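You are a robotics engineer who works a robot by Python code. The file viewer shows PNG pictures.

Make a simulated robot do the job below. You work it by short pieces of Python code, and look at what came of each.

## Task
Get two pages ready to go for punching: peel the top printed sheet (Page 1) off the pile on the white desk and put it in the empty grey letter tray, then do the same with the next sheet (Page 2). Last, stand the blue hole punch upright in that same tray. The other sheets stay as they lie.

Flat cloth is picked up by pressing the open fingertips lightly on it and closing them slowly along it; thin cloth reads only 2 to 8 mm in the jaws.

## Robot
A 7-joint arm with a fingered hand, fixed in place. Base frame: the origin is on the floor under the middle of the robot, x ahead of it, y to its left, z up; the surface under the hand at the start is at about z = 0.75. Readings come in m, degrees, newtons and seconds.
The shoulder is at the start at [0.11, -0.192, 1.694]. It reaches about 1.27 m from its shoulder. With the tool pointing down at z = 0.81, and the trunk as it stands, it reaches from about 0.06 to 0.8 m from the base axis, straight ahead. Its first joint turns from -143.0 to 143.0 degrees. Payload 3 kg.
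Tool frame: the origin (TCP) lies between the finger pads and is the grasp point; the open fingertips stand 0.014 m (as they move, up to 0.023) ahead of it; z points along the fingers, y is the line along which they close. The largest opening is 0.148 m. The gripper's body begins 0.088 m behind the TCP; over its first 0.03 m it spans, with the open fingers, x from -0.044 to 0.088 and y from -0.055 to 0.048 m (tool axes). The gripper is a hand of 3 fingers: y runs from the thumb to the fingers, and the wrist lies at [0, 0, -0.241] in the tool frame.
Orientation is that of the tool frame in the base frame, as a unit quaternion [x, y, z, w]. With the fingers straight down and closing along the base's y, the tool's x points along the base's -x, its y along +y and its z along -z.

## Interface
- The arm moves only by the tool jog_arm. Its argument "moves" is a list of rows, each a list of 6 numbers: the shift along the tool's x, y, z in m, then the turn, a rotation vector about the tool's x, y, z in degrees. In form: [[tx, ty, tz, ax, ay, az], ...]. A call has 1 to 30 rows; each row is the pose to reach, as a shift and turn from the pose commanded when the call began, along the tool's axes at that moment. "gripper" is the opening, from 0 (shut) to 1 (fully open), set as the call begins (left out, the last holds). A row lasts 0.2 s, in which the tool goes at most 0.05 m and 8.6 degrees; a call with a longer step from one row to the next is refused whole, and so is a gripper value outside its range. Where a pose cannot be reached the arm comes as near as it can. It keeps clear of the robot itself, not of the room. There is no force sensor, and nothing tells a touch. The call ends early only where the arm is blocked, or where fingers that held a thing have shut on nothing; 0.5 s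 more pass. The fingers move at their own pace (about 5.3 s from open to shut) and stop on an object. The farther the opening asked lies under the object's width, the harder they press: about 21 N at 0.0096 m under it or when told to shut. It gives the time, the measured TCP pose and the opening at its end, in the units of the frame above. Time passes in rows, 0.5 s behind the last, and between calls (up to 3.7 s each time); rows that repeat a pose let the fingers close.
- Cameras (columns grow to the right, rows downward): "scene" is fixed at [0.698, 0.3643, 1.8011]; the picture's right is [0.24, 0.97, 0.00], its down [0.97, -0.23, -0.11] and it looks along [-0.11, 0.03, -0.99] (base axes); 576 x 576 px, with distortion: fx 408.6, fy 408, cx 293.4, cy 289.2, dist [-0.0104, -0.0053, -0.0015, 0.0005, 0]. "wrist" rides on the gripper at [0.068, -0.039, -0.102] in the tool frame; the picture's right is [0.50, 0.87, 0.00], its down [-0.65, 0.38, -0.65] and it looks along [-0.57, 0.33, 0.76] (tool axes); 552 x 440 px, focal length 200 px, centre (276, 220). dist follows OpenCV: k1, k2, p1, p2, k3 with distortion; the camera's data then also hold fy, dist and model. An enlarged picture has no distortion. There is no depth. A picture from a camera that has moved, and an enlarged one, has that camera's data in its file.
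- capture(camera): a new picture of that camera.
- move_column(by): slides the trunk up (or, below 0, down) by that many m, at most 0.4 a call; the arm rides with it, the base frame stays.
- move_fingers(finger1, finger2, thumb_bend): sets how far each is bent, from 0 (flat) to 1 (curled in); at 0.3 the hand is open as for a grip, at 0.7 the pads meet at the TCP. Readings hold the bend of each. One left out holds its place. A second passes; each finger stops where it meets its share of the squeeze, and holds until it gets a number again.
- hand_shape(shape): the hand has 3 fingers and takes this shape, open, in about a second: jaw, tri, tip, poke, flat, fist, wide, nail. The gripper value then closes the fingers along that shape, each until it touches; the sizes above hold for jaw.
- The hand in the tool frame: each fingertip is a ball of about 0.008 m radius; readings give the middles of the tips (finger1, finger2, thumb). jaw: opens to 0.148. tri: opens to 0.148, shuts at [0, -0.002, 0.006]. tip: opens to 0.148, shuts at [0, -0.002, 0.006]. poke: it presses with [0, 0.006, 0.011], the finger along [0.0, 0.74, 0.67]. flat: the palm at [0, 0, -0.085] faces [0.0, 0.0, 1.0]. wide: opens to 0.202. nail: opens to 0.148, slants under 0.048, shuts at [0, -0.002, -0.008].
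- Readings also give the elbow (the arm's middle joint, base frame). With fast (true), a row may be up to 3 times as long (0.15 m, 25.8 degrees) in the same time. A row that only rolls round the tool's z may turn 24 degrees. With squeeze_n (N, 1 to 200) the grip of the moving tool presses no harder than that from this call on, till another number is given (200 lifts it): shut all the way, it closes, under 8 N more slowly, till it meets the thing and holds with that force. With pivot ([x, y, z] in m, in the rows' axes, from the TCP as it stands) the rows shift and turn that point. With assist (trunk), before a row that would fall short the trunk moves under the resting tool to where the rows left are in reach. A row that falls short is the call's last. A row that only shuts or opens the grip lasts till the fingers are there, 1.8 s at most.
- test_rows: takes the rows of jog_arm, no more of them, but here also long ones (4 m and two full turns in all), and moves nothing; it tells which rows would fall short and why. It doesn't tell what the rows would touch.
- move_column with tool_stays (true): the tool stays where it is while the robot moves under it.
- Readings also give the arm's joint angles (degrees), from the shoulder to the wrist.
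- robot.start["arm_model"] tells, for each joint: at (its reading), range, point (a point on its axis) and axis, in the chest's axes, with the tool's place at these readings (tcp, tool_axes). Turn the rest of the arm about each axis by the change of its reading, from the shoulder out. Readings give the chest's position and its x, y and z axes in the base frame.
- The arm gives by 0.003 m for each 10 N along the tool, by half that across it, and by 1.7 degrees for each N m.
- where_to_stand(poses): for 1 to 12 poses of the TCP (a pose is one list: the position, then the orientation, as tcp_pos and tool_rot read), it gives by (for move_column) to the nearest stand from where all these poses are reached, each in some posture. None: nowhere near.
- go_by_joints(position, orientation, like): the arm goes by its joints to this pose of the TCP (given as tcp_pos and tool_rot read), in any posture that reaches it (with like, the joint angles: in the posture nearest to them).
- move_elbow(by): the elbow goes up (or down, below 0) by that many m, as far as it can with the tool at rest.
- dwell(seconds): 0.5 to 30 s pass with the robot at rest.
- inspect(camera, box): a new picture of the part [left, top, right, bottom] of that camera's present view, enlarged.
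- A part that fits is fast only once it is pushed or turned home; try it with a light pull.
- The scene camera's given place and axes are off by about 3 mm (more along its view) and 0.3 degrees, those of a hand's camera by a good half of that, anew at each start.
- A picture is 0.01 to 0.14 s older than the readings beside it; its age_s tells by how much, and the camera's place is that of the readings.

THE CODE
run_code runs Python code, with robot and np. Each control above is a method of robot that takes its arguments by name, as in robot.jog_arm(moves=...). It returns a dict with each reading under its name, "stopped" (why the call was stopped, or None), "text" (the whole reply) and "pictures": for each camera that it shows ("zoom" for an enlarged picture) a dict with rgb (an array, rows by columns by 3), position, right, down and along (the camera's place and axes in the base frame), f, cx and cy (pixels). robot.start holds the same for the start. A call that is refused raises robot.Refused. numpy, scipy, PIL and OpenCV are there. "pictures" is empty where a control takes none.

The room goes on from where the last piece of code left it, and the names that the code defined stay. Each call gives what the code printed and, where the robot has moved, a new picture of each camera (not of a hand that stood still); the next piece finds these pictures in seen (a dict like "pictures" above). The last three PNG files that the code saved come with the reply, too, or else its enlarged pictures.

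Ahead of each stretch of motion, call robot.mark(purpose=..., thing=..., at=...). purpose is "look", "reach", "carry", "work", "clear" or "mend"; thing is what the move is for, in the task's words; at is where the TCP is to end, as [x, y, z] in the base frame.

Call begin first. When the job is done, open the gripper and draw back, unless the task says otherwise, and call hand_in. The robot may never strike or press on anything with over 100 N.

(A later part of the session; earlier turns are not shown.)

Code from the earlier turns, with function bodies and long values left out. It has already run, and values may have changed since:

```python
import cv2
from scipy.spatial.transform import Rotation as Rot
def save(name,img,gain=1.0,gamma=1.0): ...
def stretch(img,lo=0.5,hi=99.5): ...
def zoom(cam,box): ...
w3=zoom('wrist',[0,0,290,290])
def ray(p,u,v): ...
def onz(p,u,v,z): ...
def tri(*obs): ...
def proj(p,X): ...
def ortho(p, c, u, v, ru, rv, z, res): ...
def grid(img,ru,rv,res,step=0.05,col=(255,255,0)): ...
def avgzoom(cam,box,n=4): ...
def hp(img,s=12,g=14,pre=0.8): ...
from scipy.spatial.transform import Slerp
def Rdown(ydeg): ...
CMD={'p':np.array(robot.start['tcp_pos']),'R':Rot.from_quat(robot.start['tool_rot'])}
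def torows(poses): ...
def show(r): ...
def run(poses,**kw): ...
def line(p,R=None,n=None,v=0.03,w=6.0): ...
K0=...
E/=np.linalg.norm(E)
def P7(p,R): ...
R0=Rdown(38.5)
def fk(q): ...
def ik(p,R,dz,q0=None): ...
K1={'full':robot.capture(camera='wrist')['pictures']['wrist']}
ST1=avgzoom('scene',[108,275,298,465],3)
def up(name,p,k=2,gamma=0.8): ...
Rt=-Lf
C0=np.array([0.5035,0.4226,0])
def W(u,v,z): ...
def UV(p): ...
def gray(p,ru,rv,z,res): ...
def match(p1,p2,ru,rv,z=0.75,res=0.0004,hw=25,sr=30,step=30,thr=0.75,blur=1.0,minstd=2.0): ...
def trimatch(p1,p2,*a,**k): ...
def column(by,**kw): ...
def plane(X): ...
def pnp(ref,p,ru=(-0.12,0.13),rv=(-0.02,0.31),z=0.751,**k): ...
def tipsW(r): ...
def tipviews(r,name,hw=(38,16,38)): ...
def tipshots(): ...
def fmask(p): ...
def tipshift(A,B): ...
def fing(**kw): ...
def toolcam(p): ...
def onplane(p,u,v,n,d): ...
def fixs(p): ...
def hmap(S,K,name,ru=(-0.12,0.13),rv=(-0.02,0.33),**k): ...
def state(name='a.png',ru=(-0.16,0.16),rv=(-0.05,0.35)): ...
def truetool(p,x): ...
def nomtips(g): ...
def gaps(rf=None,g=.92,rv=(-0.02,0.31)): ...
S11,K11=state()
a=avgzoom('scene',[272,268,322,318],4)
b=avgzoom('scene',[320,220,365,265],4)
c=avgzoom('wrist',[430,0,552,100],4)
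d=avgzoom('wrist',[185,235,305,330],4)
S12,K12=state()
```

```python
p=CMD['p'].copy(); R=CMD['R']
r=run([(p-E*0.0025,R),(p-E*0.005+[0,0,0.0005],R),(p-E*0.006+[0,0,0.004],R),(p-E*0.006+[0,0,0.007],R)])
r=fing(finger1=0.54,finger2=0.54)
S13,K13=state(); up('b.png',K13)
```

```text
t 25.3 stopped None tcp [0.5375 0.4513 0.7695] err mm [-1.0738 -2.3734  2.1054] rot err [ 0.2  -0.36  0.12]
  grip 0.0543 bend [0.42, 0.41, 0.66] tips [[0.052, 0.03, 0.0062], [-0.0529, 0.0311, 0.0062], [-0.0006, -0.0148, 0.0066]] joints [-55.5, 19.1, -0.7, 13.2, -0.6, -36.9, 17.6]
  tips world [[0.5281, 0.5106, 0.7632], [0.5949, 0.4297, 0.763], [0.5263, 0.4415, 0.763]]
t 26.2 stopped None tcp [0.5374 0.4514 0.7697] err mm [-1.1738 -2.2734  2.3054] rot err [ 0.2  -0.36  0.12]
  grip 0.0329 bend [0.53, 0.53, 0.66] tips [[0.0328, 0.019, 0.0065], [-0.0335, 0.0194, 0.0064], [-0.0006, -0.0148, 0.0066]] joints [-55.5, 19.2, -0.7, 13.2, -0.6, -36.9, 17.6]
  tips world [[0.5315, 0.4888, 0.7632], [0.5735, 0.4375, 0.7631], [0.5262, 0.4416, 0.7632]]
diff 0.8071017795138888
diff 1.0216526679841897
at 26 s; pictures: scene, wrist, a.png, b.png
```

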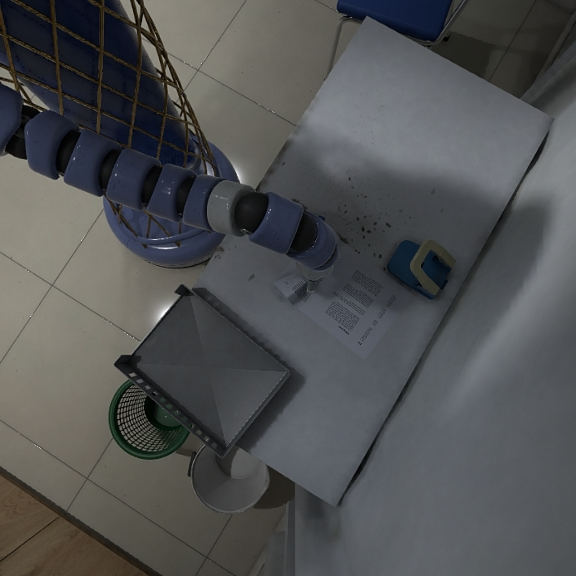

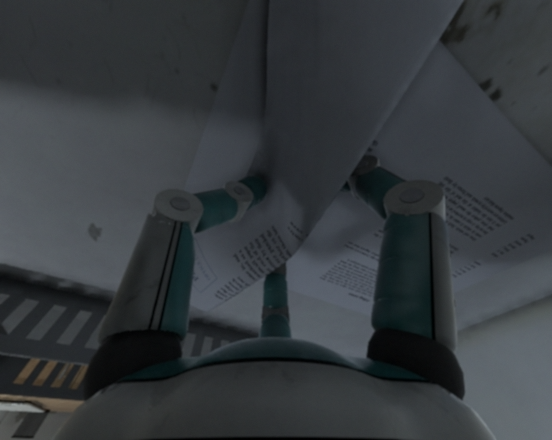

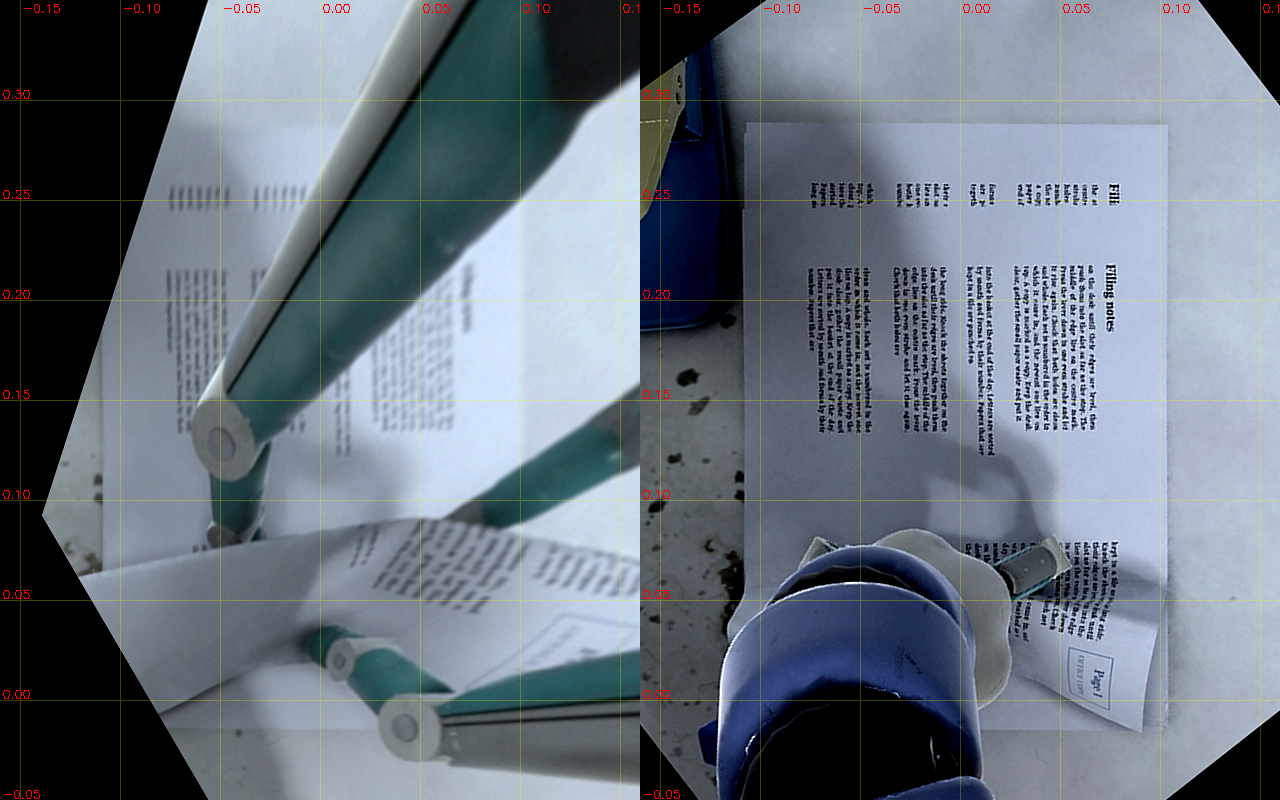

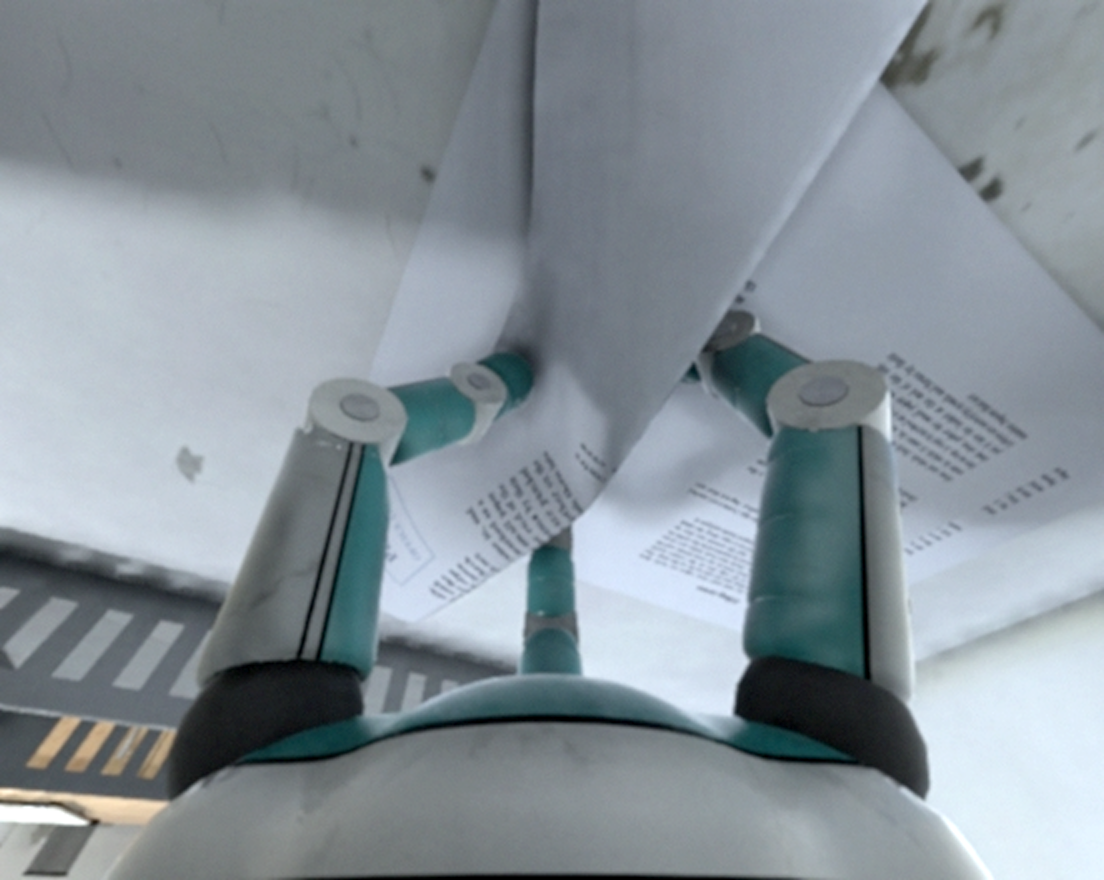

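```python
r=fing(finger1=0.69,finger2=0.69,thumb_bend=0.69)
S14,K14=state(); up('b.png',K14)
print(r['text'])
```

```text
t 27.6 stopped None tcp [0.5374 0.4513 0.7698] err mm [-1.1738 -2.3734  2.4054] rot err [ 0.2  -0.36  0.12]
  grip 0.0056 bend [0.67, 0.66, 0.69] tips [[0.0103, 0.0072, 0.0066], [-0.0116, 0.0071, 0.0072], [-0.0003, -0.0108, 0.006]] joints [-55.5, 19.2, -0.7, 13.2, -0.6, -36.9, 17.6]
  tips world [[0.5365, 0.4638, 0.7632], [0.5502, 0.4467, 0.7625], [0.5292, 0.4443, 0.7639]]
diff 0.8066305780606996
diff 0.8019021739130435
time_s: 27.6
tcp_pos: [0.5374, 0.4513, 0.7698]
tool_rot: [0.431, 0.902, -0.002, -0.002]
grip_width: 0.0056
shape: fingers
bend: [0.67, 0.66, 0.69]
fingertips: [[0.0103, 0.0072, 0.0066], [-0.0116, 0.0071, 0.0072], [-0.0003, -0.0108, 0.006]]
joint angles: [-55.5, 19.2, -0.7, 13.2, -0.6, -36.9, 17.6]
elbow: [0.3913, 0.2305, 1.0485]
trunk travel left (down, up): [-0.54, 0.35]
chest position: [-0.0006, 0.0006, 1.335]
chest axes: [[1.0, 0.0, -0.0012], [0.0, 1.0, -0.0005], [0.0012, 0.0005, 1.0]]
at 28 s; pictures: scene, wrist, a.png, b.png
```

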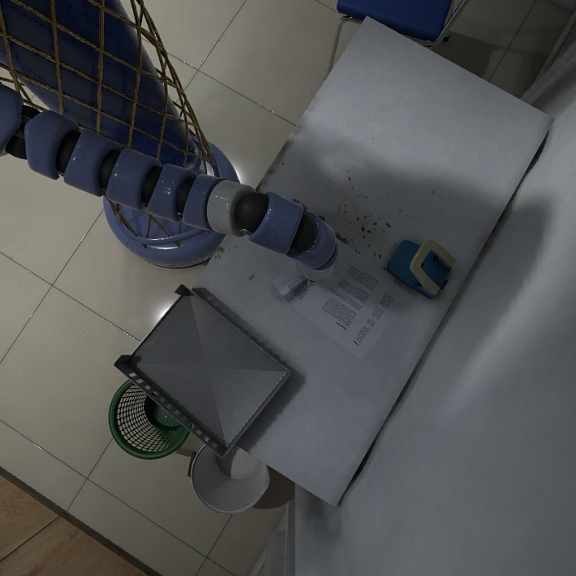

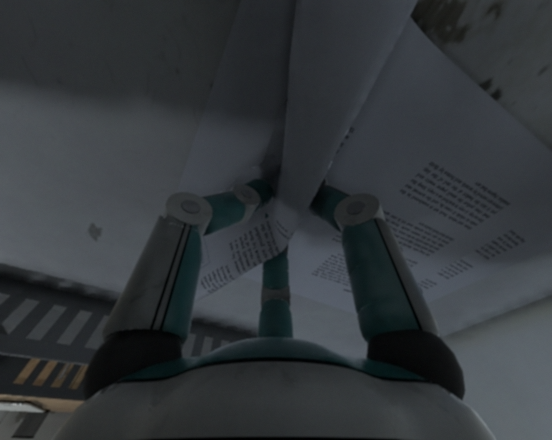

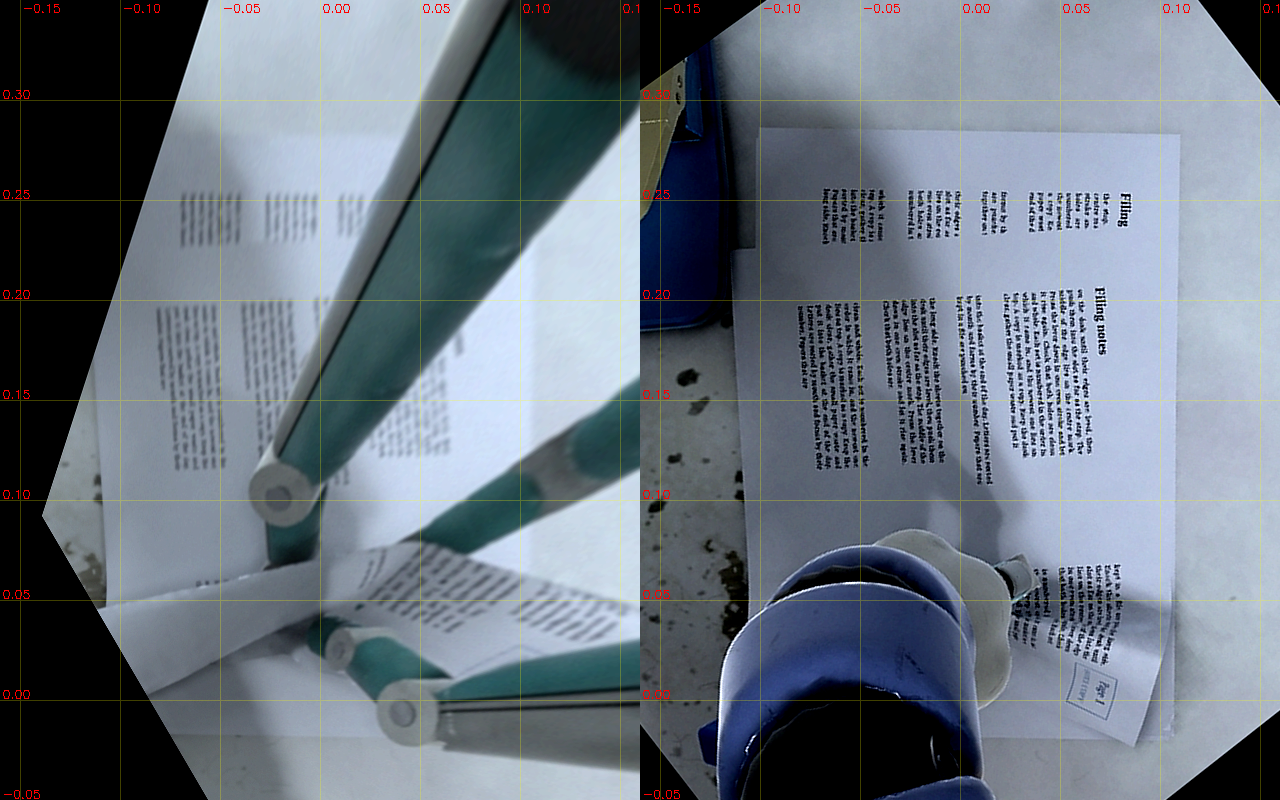

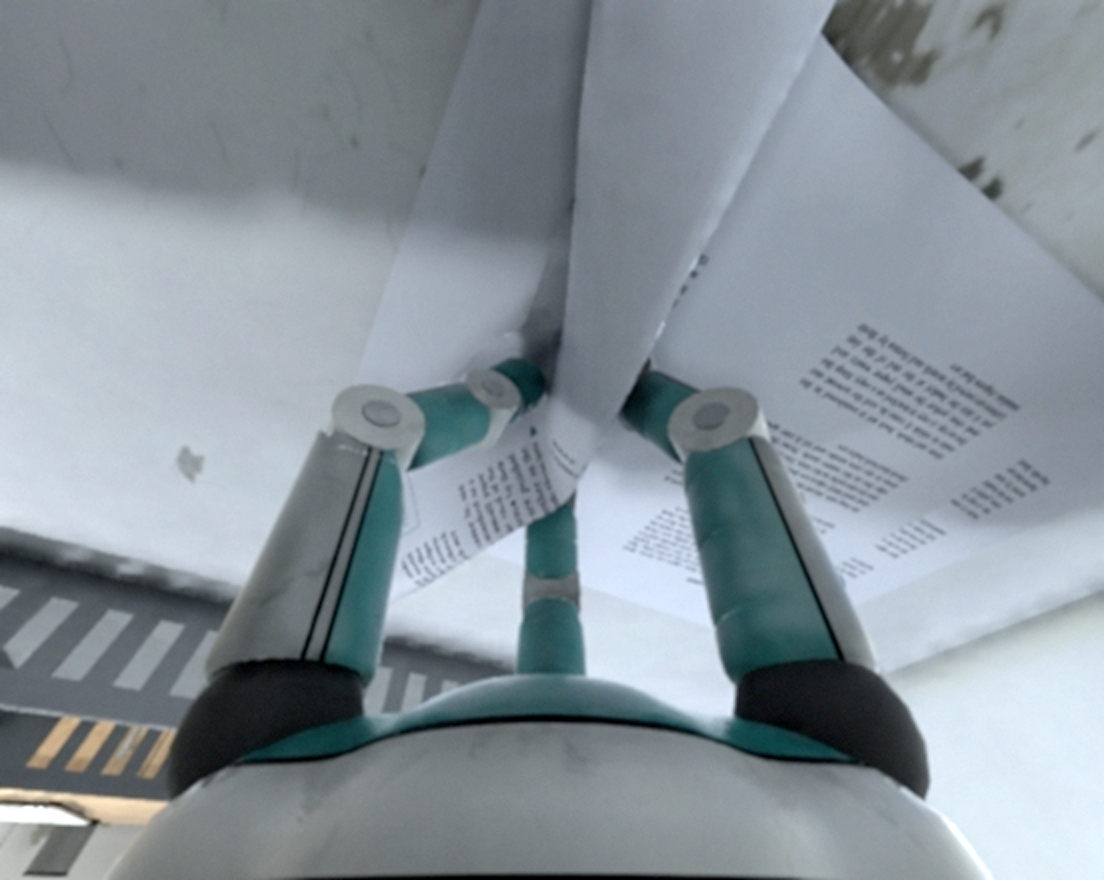

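```python
def test(poses):
    t=robot.test_rows(moves=torows(poses)); print(t['text']); return t
p=CMD['p'].copy()
t=test(line(p+E*0.045+[0,0,0.10],R0,n=8)); print(t.keys())
t=test(line(p+E*0.08+[0,0,0.18],R0,n=10))
t=test(line(p+E*0.10+[0,0,0.28],R0,n=14))
ST1f=fixs(ST1)
for q in [(45,540),(452,55),(1105,595),(695,1106)]: P=onz(ST1f,q[0]/2,q[1]/2,.815); print('rim',P,UV(P))
for q in [(135,533),(495,105),(1080,584),(720,1036),(606,558)]: P=onz(ST1f,q[0]/2,q[1]/2,.753); print('floor',P,UV(P))
print(tri((ST1f,1105/2,595/2),(w3,381,268)),tri((ST1f,540,292),(w3,371,240)))
up('a.png',K0['tray1']); up('b.png',K1['tray'])
```

```text
every row is in reach
fingertips at the last pose, as now bent (base frame): [[0.57, 0.491, 0.862], [0.583, 0.475, 0.862], [0.562, 0.472, 0.863]]
dict_keys(['stopped', 'text', 'every row is in reach', 'fingertips at the last pose, as now bent (base frame)', 'pictures'])
every row is in reach
fingertips at the last pose, as now bent (base frame): [[0.596, 0.512, 0.943], [0.61, 0.497, 0.943], [0.589, 0.493, 0.944]]
would fall short: row 12, 13, 14 (row 12: the arm can't take that pose from this posture; short by 0.02 m and 0.0 degrees; no clear posture reaches the last pose from here; it does with the tool turned by [12.0, 9.0, 0.0] degrees about the base axes; with assist the robot looks for a place from which the rows are in reach)
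fingertips at the last pose, as now bent (base frame): [[0.611, 0.524, 1.043], [0.625, 0.509, 1.043], [0.604, 0.505, 1.044]]
rim [ 0.6552 -0.0702  0.815 ] [ 0.4801 -0.1882  0.815 ]
rim [0.5043 0.1267 0.815 ] [ 0.232  -0.1836  0.815 ]
rim [0.7762 0.3323 0.815 ] [0.2405 0.1572 0.815 ]
rim [0.9269 0.1324 0.815 ] [0.4908 0.1506 0.815 ]
floor [ 0.6593 -0.06    0.753 ] [ 0.4747 -0.1786  0.753 ]
floor [0.5183 0.1254 0.753 ] [ 0.2418 -0.1735  0.753 ]
floor [0.7748 0.3214 0.753 ] [0.2481 0.1493 0.753 ]
floor [0.9173 0.1341 0.753 ] [0.4834 0.1441 0.753 ]
floor [0.7168 0.1303 0.753 ] [ 0.3615 -0.0151  0.753 ]
(array([0.7748, 0.3342, 0.8229]), [0.0017906111158413043, 0.0017906111158416018]) (array([0.7742, 0.3197, 0.7692]), [0.002428977397730288, 0.002428977397730205])
at 28 s; pictures: scene, wrist, a.png, b.png
```

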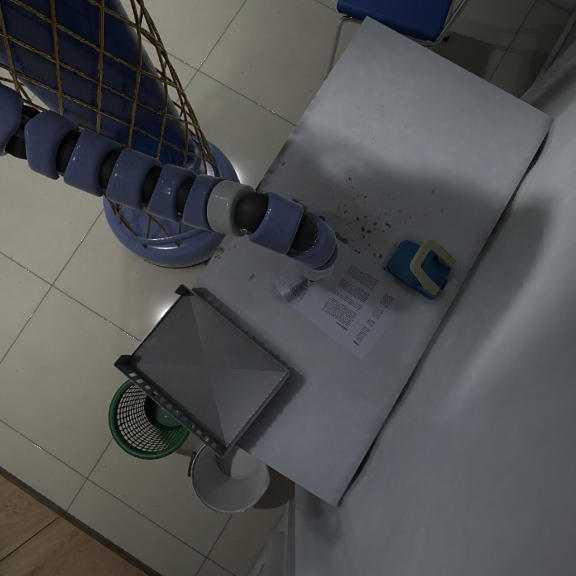

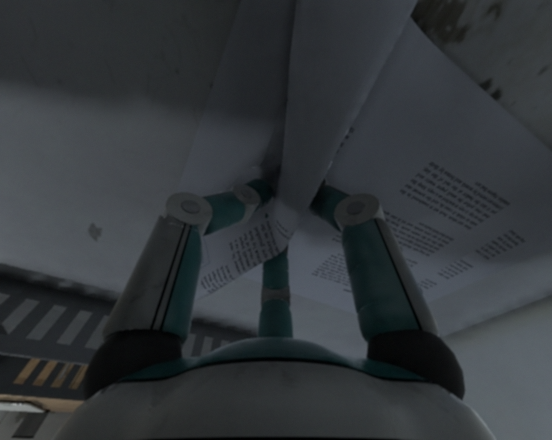

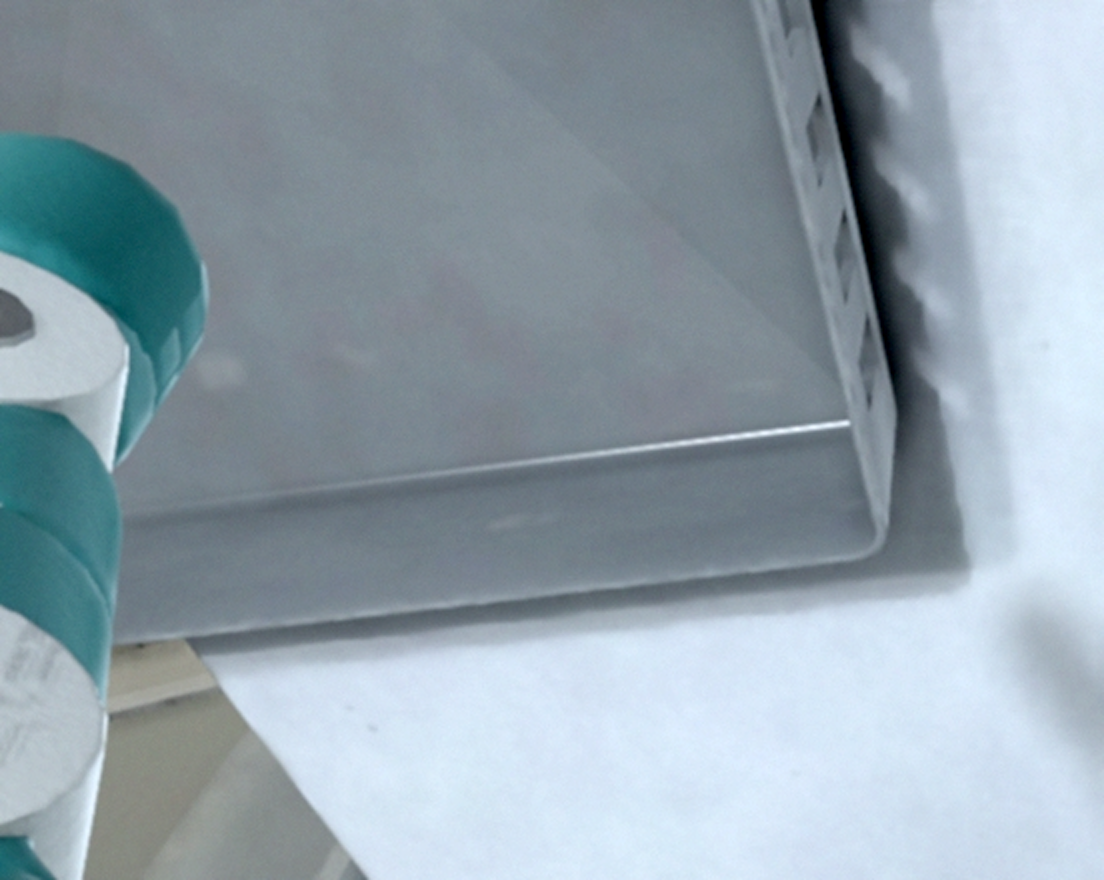

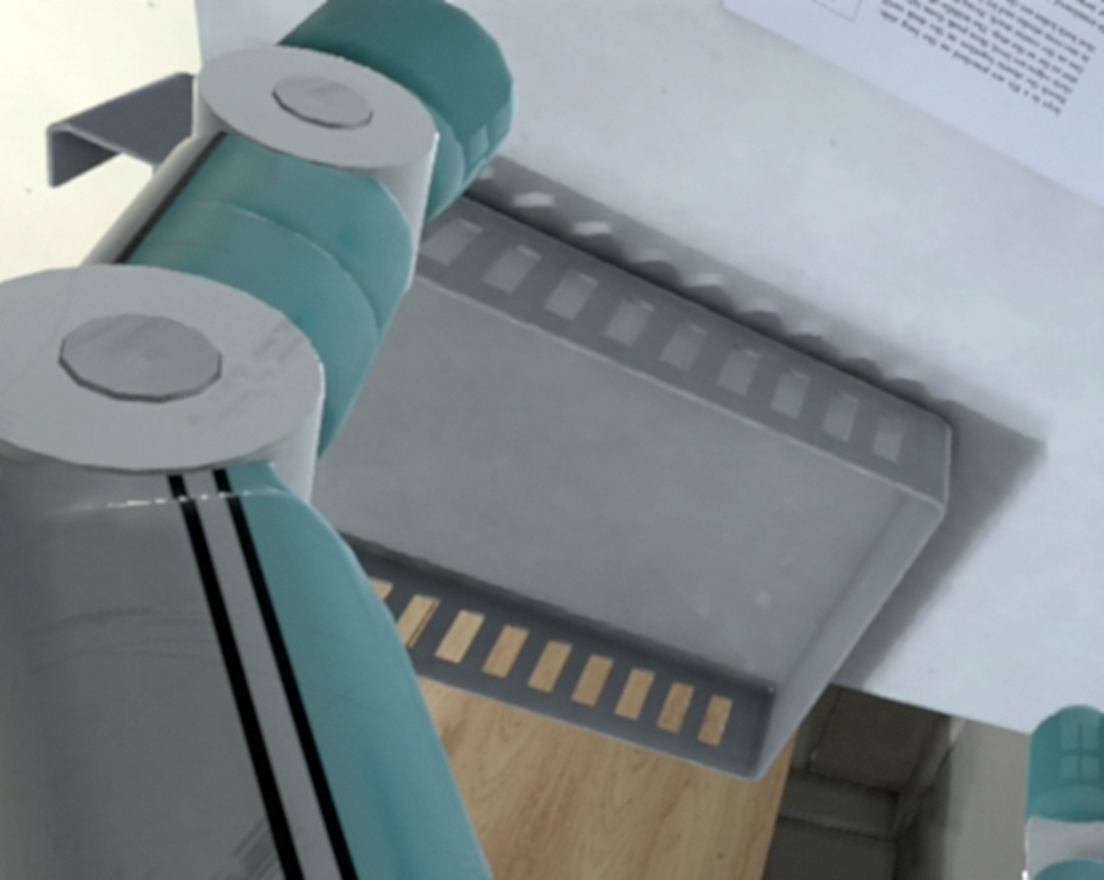

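```python
print(tri((ST1f,1105/2,595/2),(K0['tray1'],881/2,548/2),(K1['tray'],941/2,507/2)),tri((ST1f,695/2,1106/2),(K1['tray'],757/2,779/2)),tri((ST1f,720/2,1036/2),(K1['tray'],771/2,688/2)))
robot.mark(purpose='carry',thing='top printed sheet (Page 1)',at=list(map(float,W(0.359,-0.065,0.775))))
r=run(line(CMD['p']+E*0.05+[0,0,0.10],R0,n=8))
S15,K15=state(); up('b.png',K15)
```

```text
(array([0.7753, 0.3324, 0.8151]), [0.0009001821235934777, 0.0013875019130955664, 0.0018593657526915581]) (array([0.9279, 0.1323, 0.8127]), [0.0005912112404229349, 0.0005912112404231059]) (array([0.9169, 0.1343, 0.7544]), [0.0001400263233032735, 0.00014002632330327515])
t 30.1 stopped None tcp [0.5761 0.4814 0.8691] err mm [-1.5976 -3.4075  1.7054] rot err [ 0.21 -0.36 -0.04]
  grip 0.0031 bend [0.69, 0.69, 0.69] tips [[0.0088, 0.0049, 0.0059], [-0.0085, 0.0045, 0.0064], [-0.0003, -0.0108, 0.006]] joints [-54.2, 23.9, -0.9, 10.0, -0.7, -37.0, 17.2]
  tips world [[0.5745, 0.4914, 0.8632], [0.5849, 0.4776, 0.8627], [0.5679, 0.4745, 0.863]]
diff 0.8062618553883745
diff 1.0523495827843654
at 30 s; pictures: scene, wrist, a.png, b.png
```

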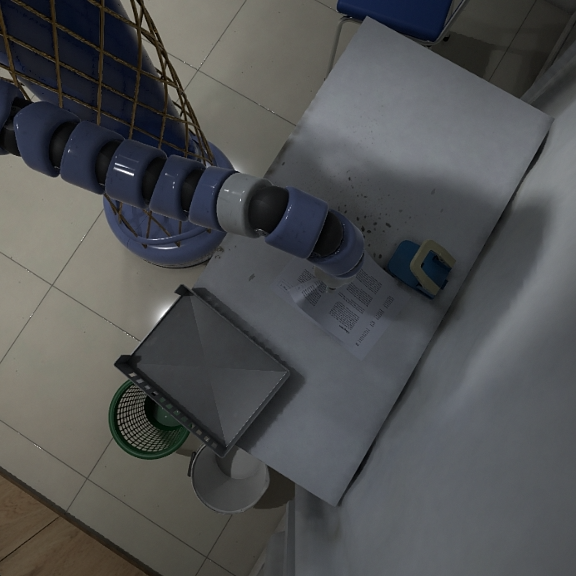

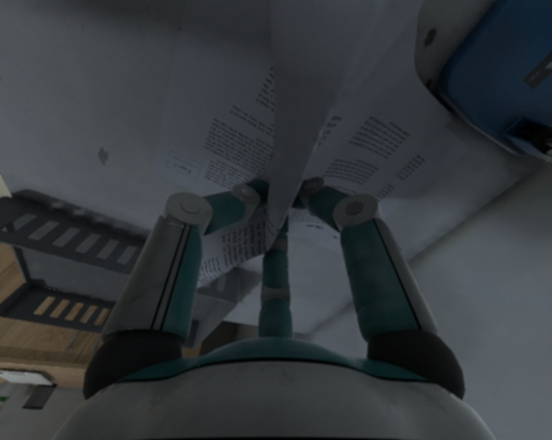

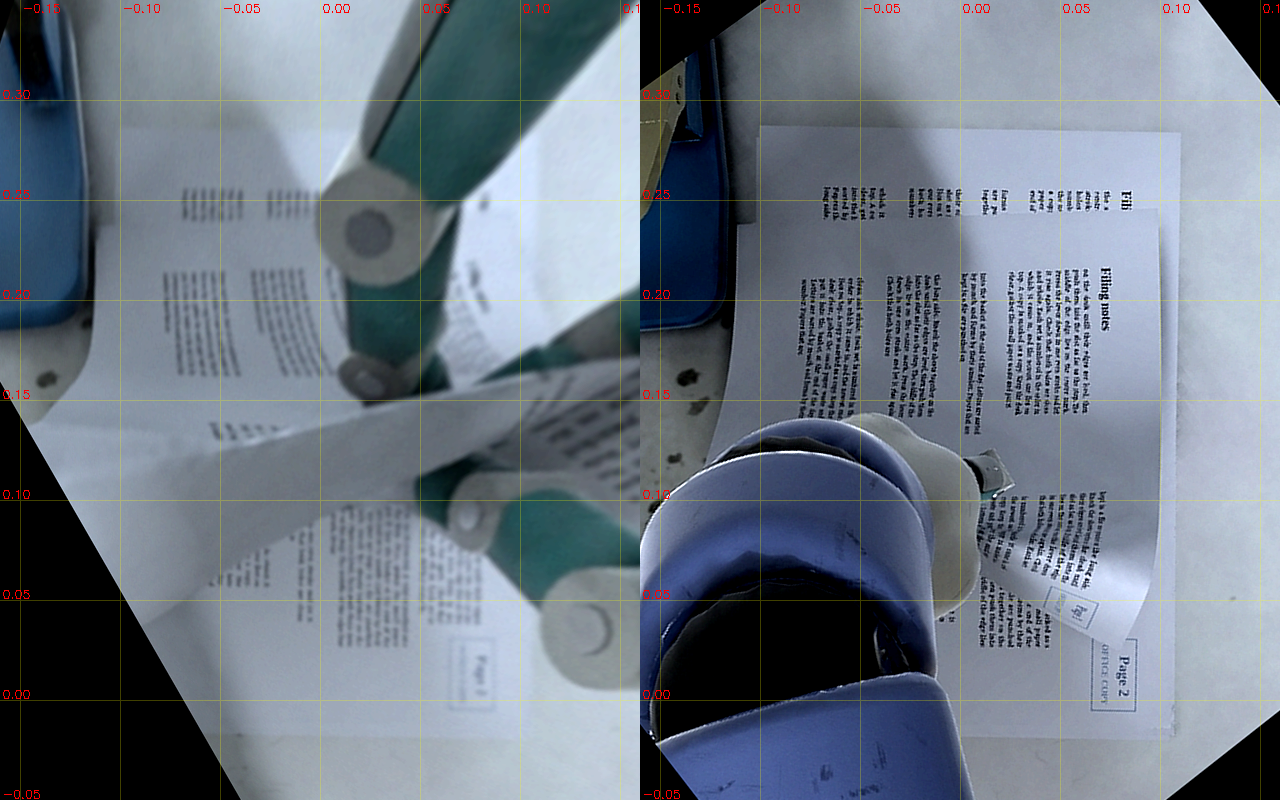

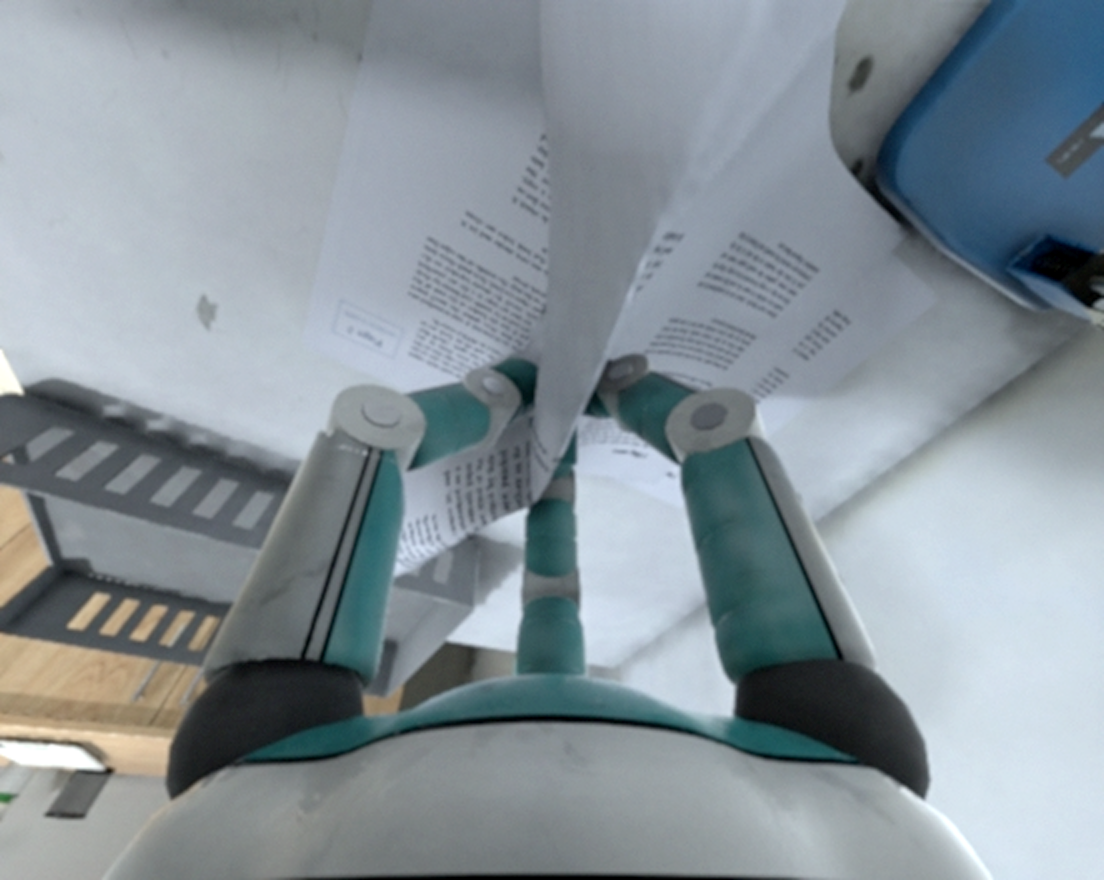

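```python
r=column(0.185)
S16,K16=state(); up('b.png',K16); up('c.png',S16,1.5)
```

```text
t 32.9 stopped None tcp [0.5756 0.4817 1.053 ] err mm [-2.0976 -3.1075  0.6054] rot err [ 0.21 -0.36 -0.09]
  grip 0.0031 bend [0.69, 0.69, 0.69] tips [[0.0088, 0.0049, 0.0059], [-0.0085, 0.0045, 0.0064], [-0.0003, -0.0108, 0.006]] joints [-56.0, 23.8, 0.4, 10.0, 0.2, -37.0, 16.9]
  tips world [[0.574, 0.4917, 1.0471], [0.5844, 0.4779, 1.0466], [0.5674, 0.4748, 1.0469]]
diff 0.8063181182484568
diff 7.1640782828282825
at 33 s; pictures: scene, wrist, a.png, b.png, c.png
```

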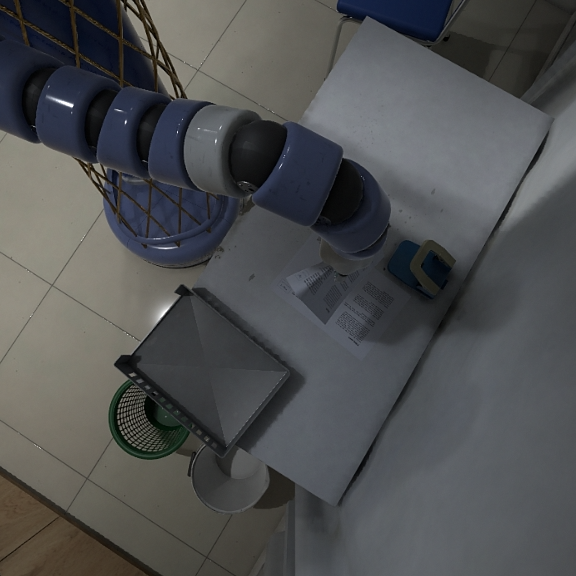

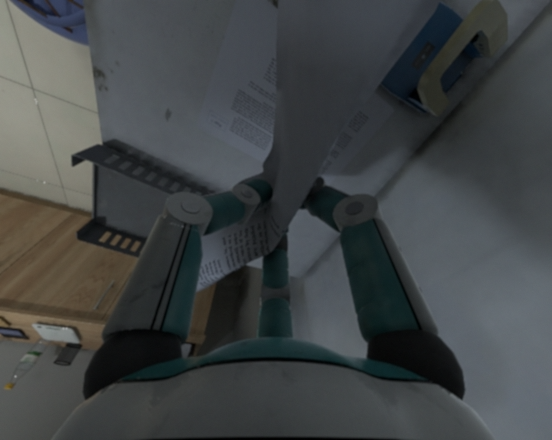

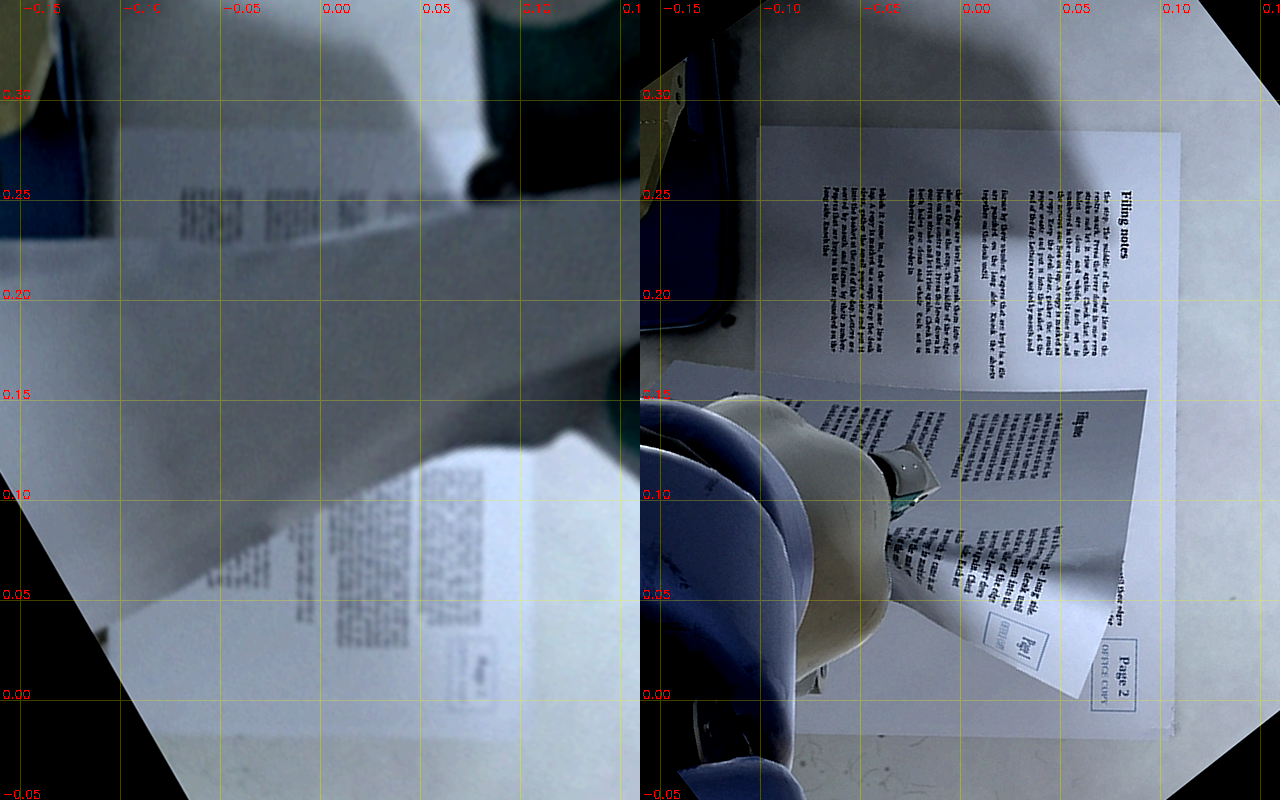

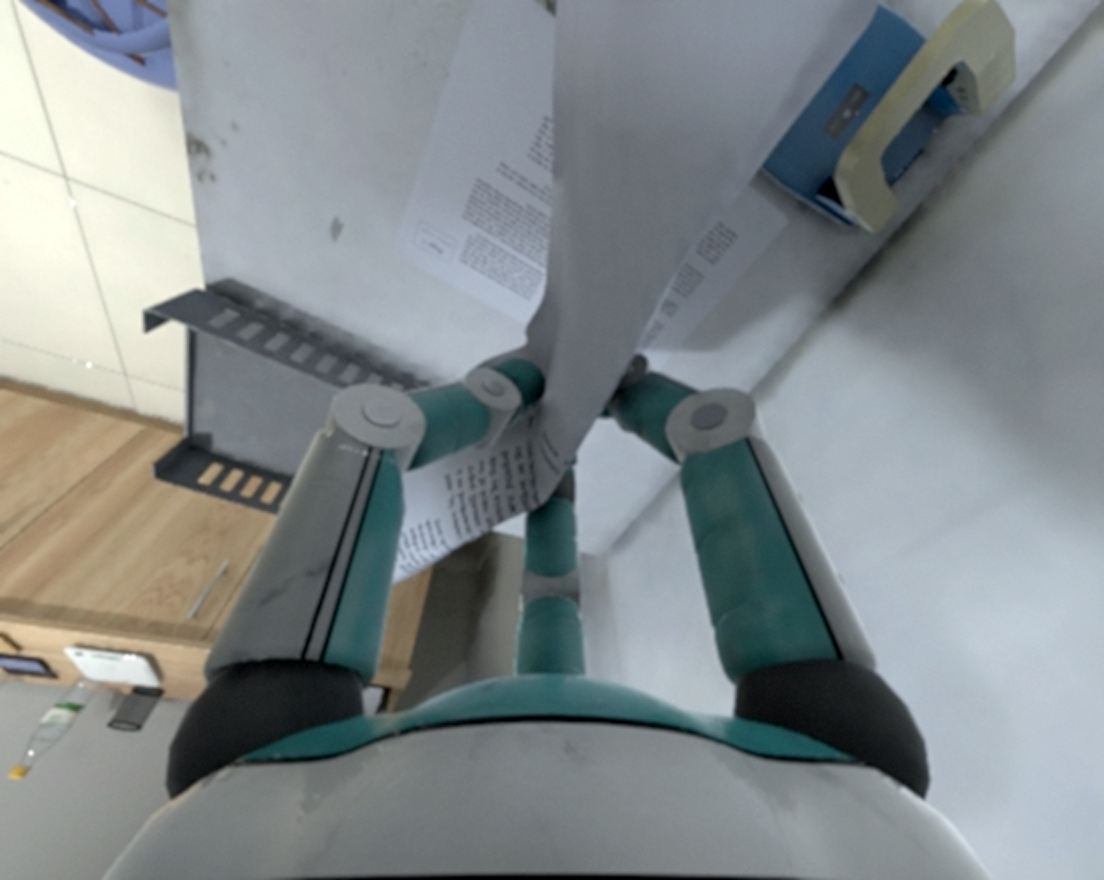

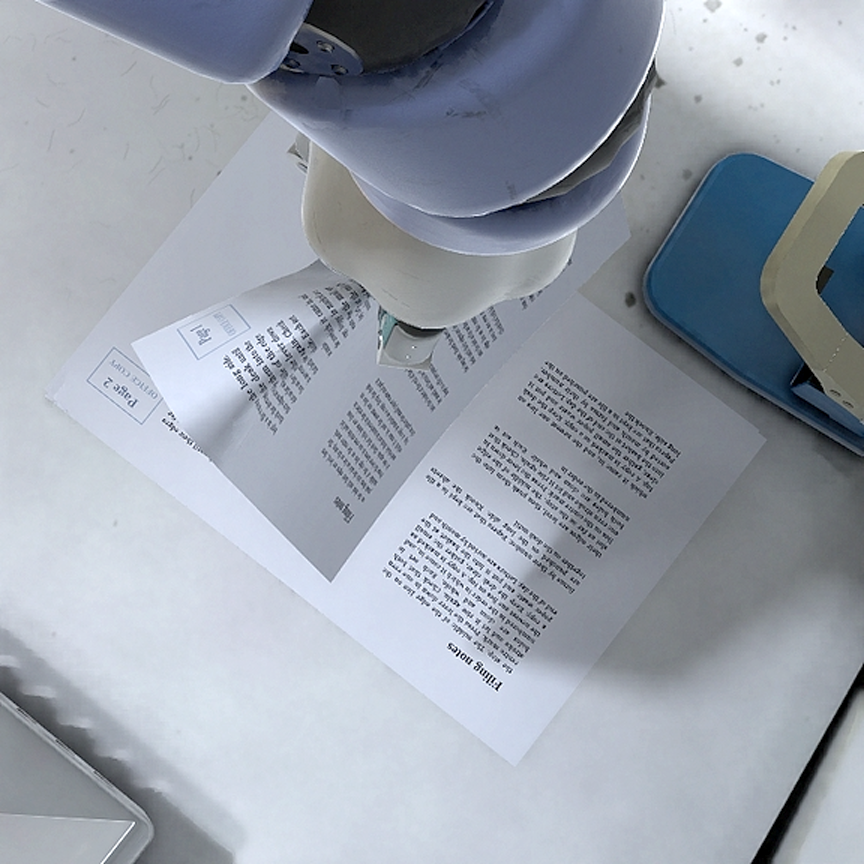

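```python
CMD['p']=CMD['p']+np.array([-0.0013,-0.0023,0.0016])   # take out the steady offset between my bookkeeping and the readings
def TU(v): return 0.3615+(v+0.015)*0.0235
def path(pts,R=None,n=None,v=0.035,rad=0.03,rfrac=(0,1)):
    P=[CMD['p']]+[np.array(x,float) for x in pts]; D=[P[0]]
    for i in range(1,len(P)-1):
        a,b,c=P[i-1],P[i],P[i+1]; la=np.linalg.norm(b-a); lc=np.linalg.norm(c-b); k=min(rad,la/2,lc/2)
        s,e=b-(b-a)/la*k,b+(c-b)/lc*k
        D+= [(1-t)**2*s+2*t*(1-t)*b+t*t*e for t in np.linspace(0,1,12)]
    D=np.array(D+[P[-1]]); L=np.r_[0,np.cumsum(np.linalg.norm(np.diff(D,axis=0),axis=1))]
    R=R if R is not None else CMD['R']; a=np.degrees((CMD['R'].inv()*R).magnitude())
    n=n or int(max(3,np.ceil(1.3*L[-1]/v),np.ceil(1.3*a/7.5/(rfrac[1]-rfrac[0]))))
    t=(np.arange(n)+0.5)/n; w=np.minimum(1,np.minimum(t,1-t)/0.22); s=np.minimum(1,np.cumsum(w)/w.sum())
    sl=Slerp([0,1],Rot.concatenate([CMD['R'],R]))
    return [(np.array([np.interp(x*L[-1],L,D[:,k]) for k in range(3)]),sl(float(np.clip((x-rfrac[0])/(rfrac[1]-rfrac[0]),0,1)))) for x in s]
RT=Rdown(35.3)
over=[W(TU(0.052),0.052,1.045),W(TU(0.052),0.052,0.985)]
lay=[W(TU(v),v,0.754+h) for v,h in ((0.045,0.19),(0.008,0.16),(-0.028,0.118),(-0.046,0.07),(-0.054,0.021))]
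t=test(path(over+lay,RT,n=30,rfrac=(0,0.5)))
```

```text
every row is in reach
fingertips at the last pose, as now bent (base frame): [[0.686, 0.118, 0.768], [0.696, 0.103, 0.768], [0.678, 0.101, 0.768]]
at 33 s; pictures: scene, wrist
```

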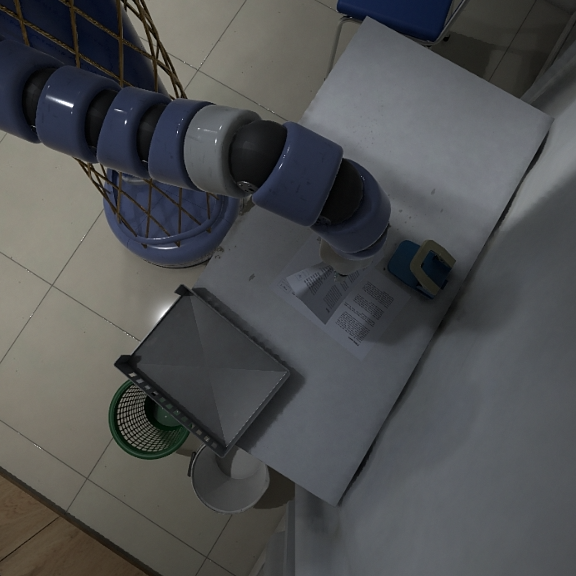

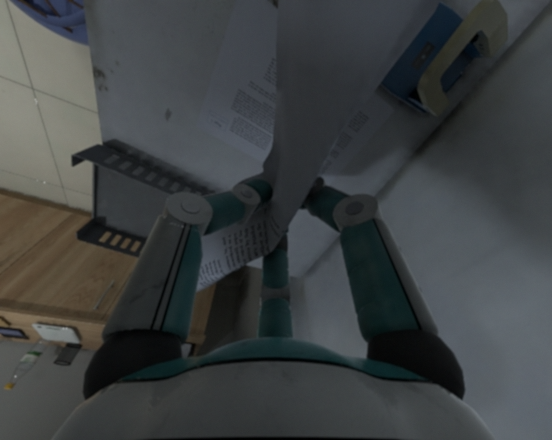

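```python
r=run(path([W(TU(0.052),0.052,1.045),W(TU(0.052),0.052,1.005)],RT,v=0.03,rad=0.02))
def tstate(name='a.png',z=0.754,ru=(0.19,0.53),rv=(-0.23,0.19)):
    zoom('wrist',[0,0,552,440])
    S=avgzoom('scene',[100,270,305,475],2); K=avgzoom('wrist',[0,0,552,440],2)
    save(name,np.hstack([grid(stretch(ortho(p,C0,Rt,E,ru,rv,z,0.0005),5,99.9),ru,rv,0.0005) for p in (K,fixs(S))]))
    return S,K
S17,K17=tstate(z=0.818); up('b.png',K17)
```

```text
t 37.8 stopped None tcp [0.7702 0.169  1.0053] err mm [-0.0683 -1.8823  0.3   ] rot err [ 0.04 -0.67  0.03]
  grip 0.0031 bend [0.69, 0.69, 0.69] tips [[0.0088, 0.0049, 0.0059], [-0.0085, 0.0045, 0.0064], [-0.0003, -0.0108, 0.006]] joints [-75.2, 23.1, 31.1, 4.6, 18.2, -32.5, -18.2]
  tips world [[0.7692, 0.179, 0.9994], [0.7789, 0.1647, 0.999], [0.7616, 0.1625, 0.9992]]
diff 0.8080461918081275
diff 1.5219793039086518
at 38 s; pictures: scene, wrist, a.png, b.png
```

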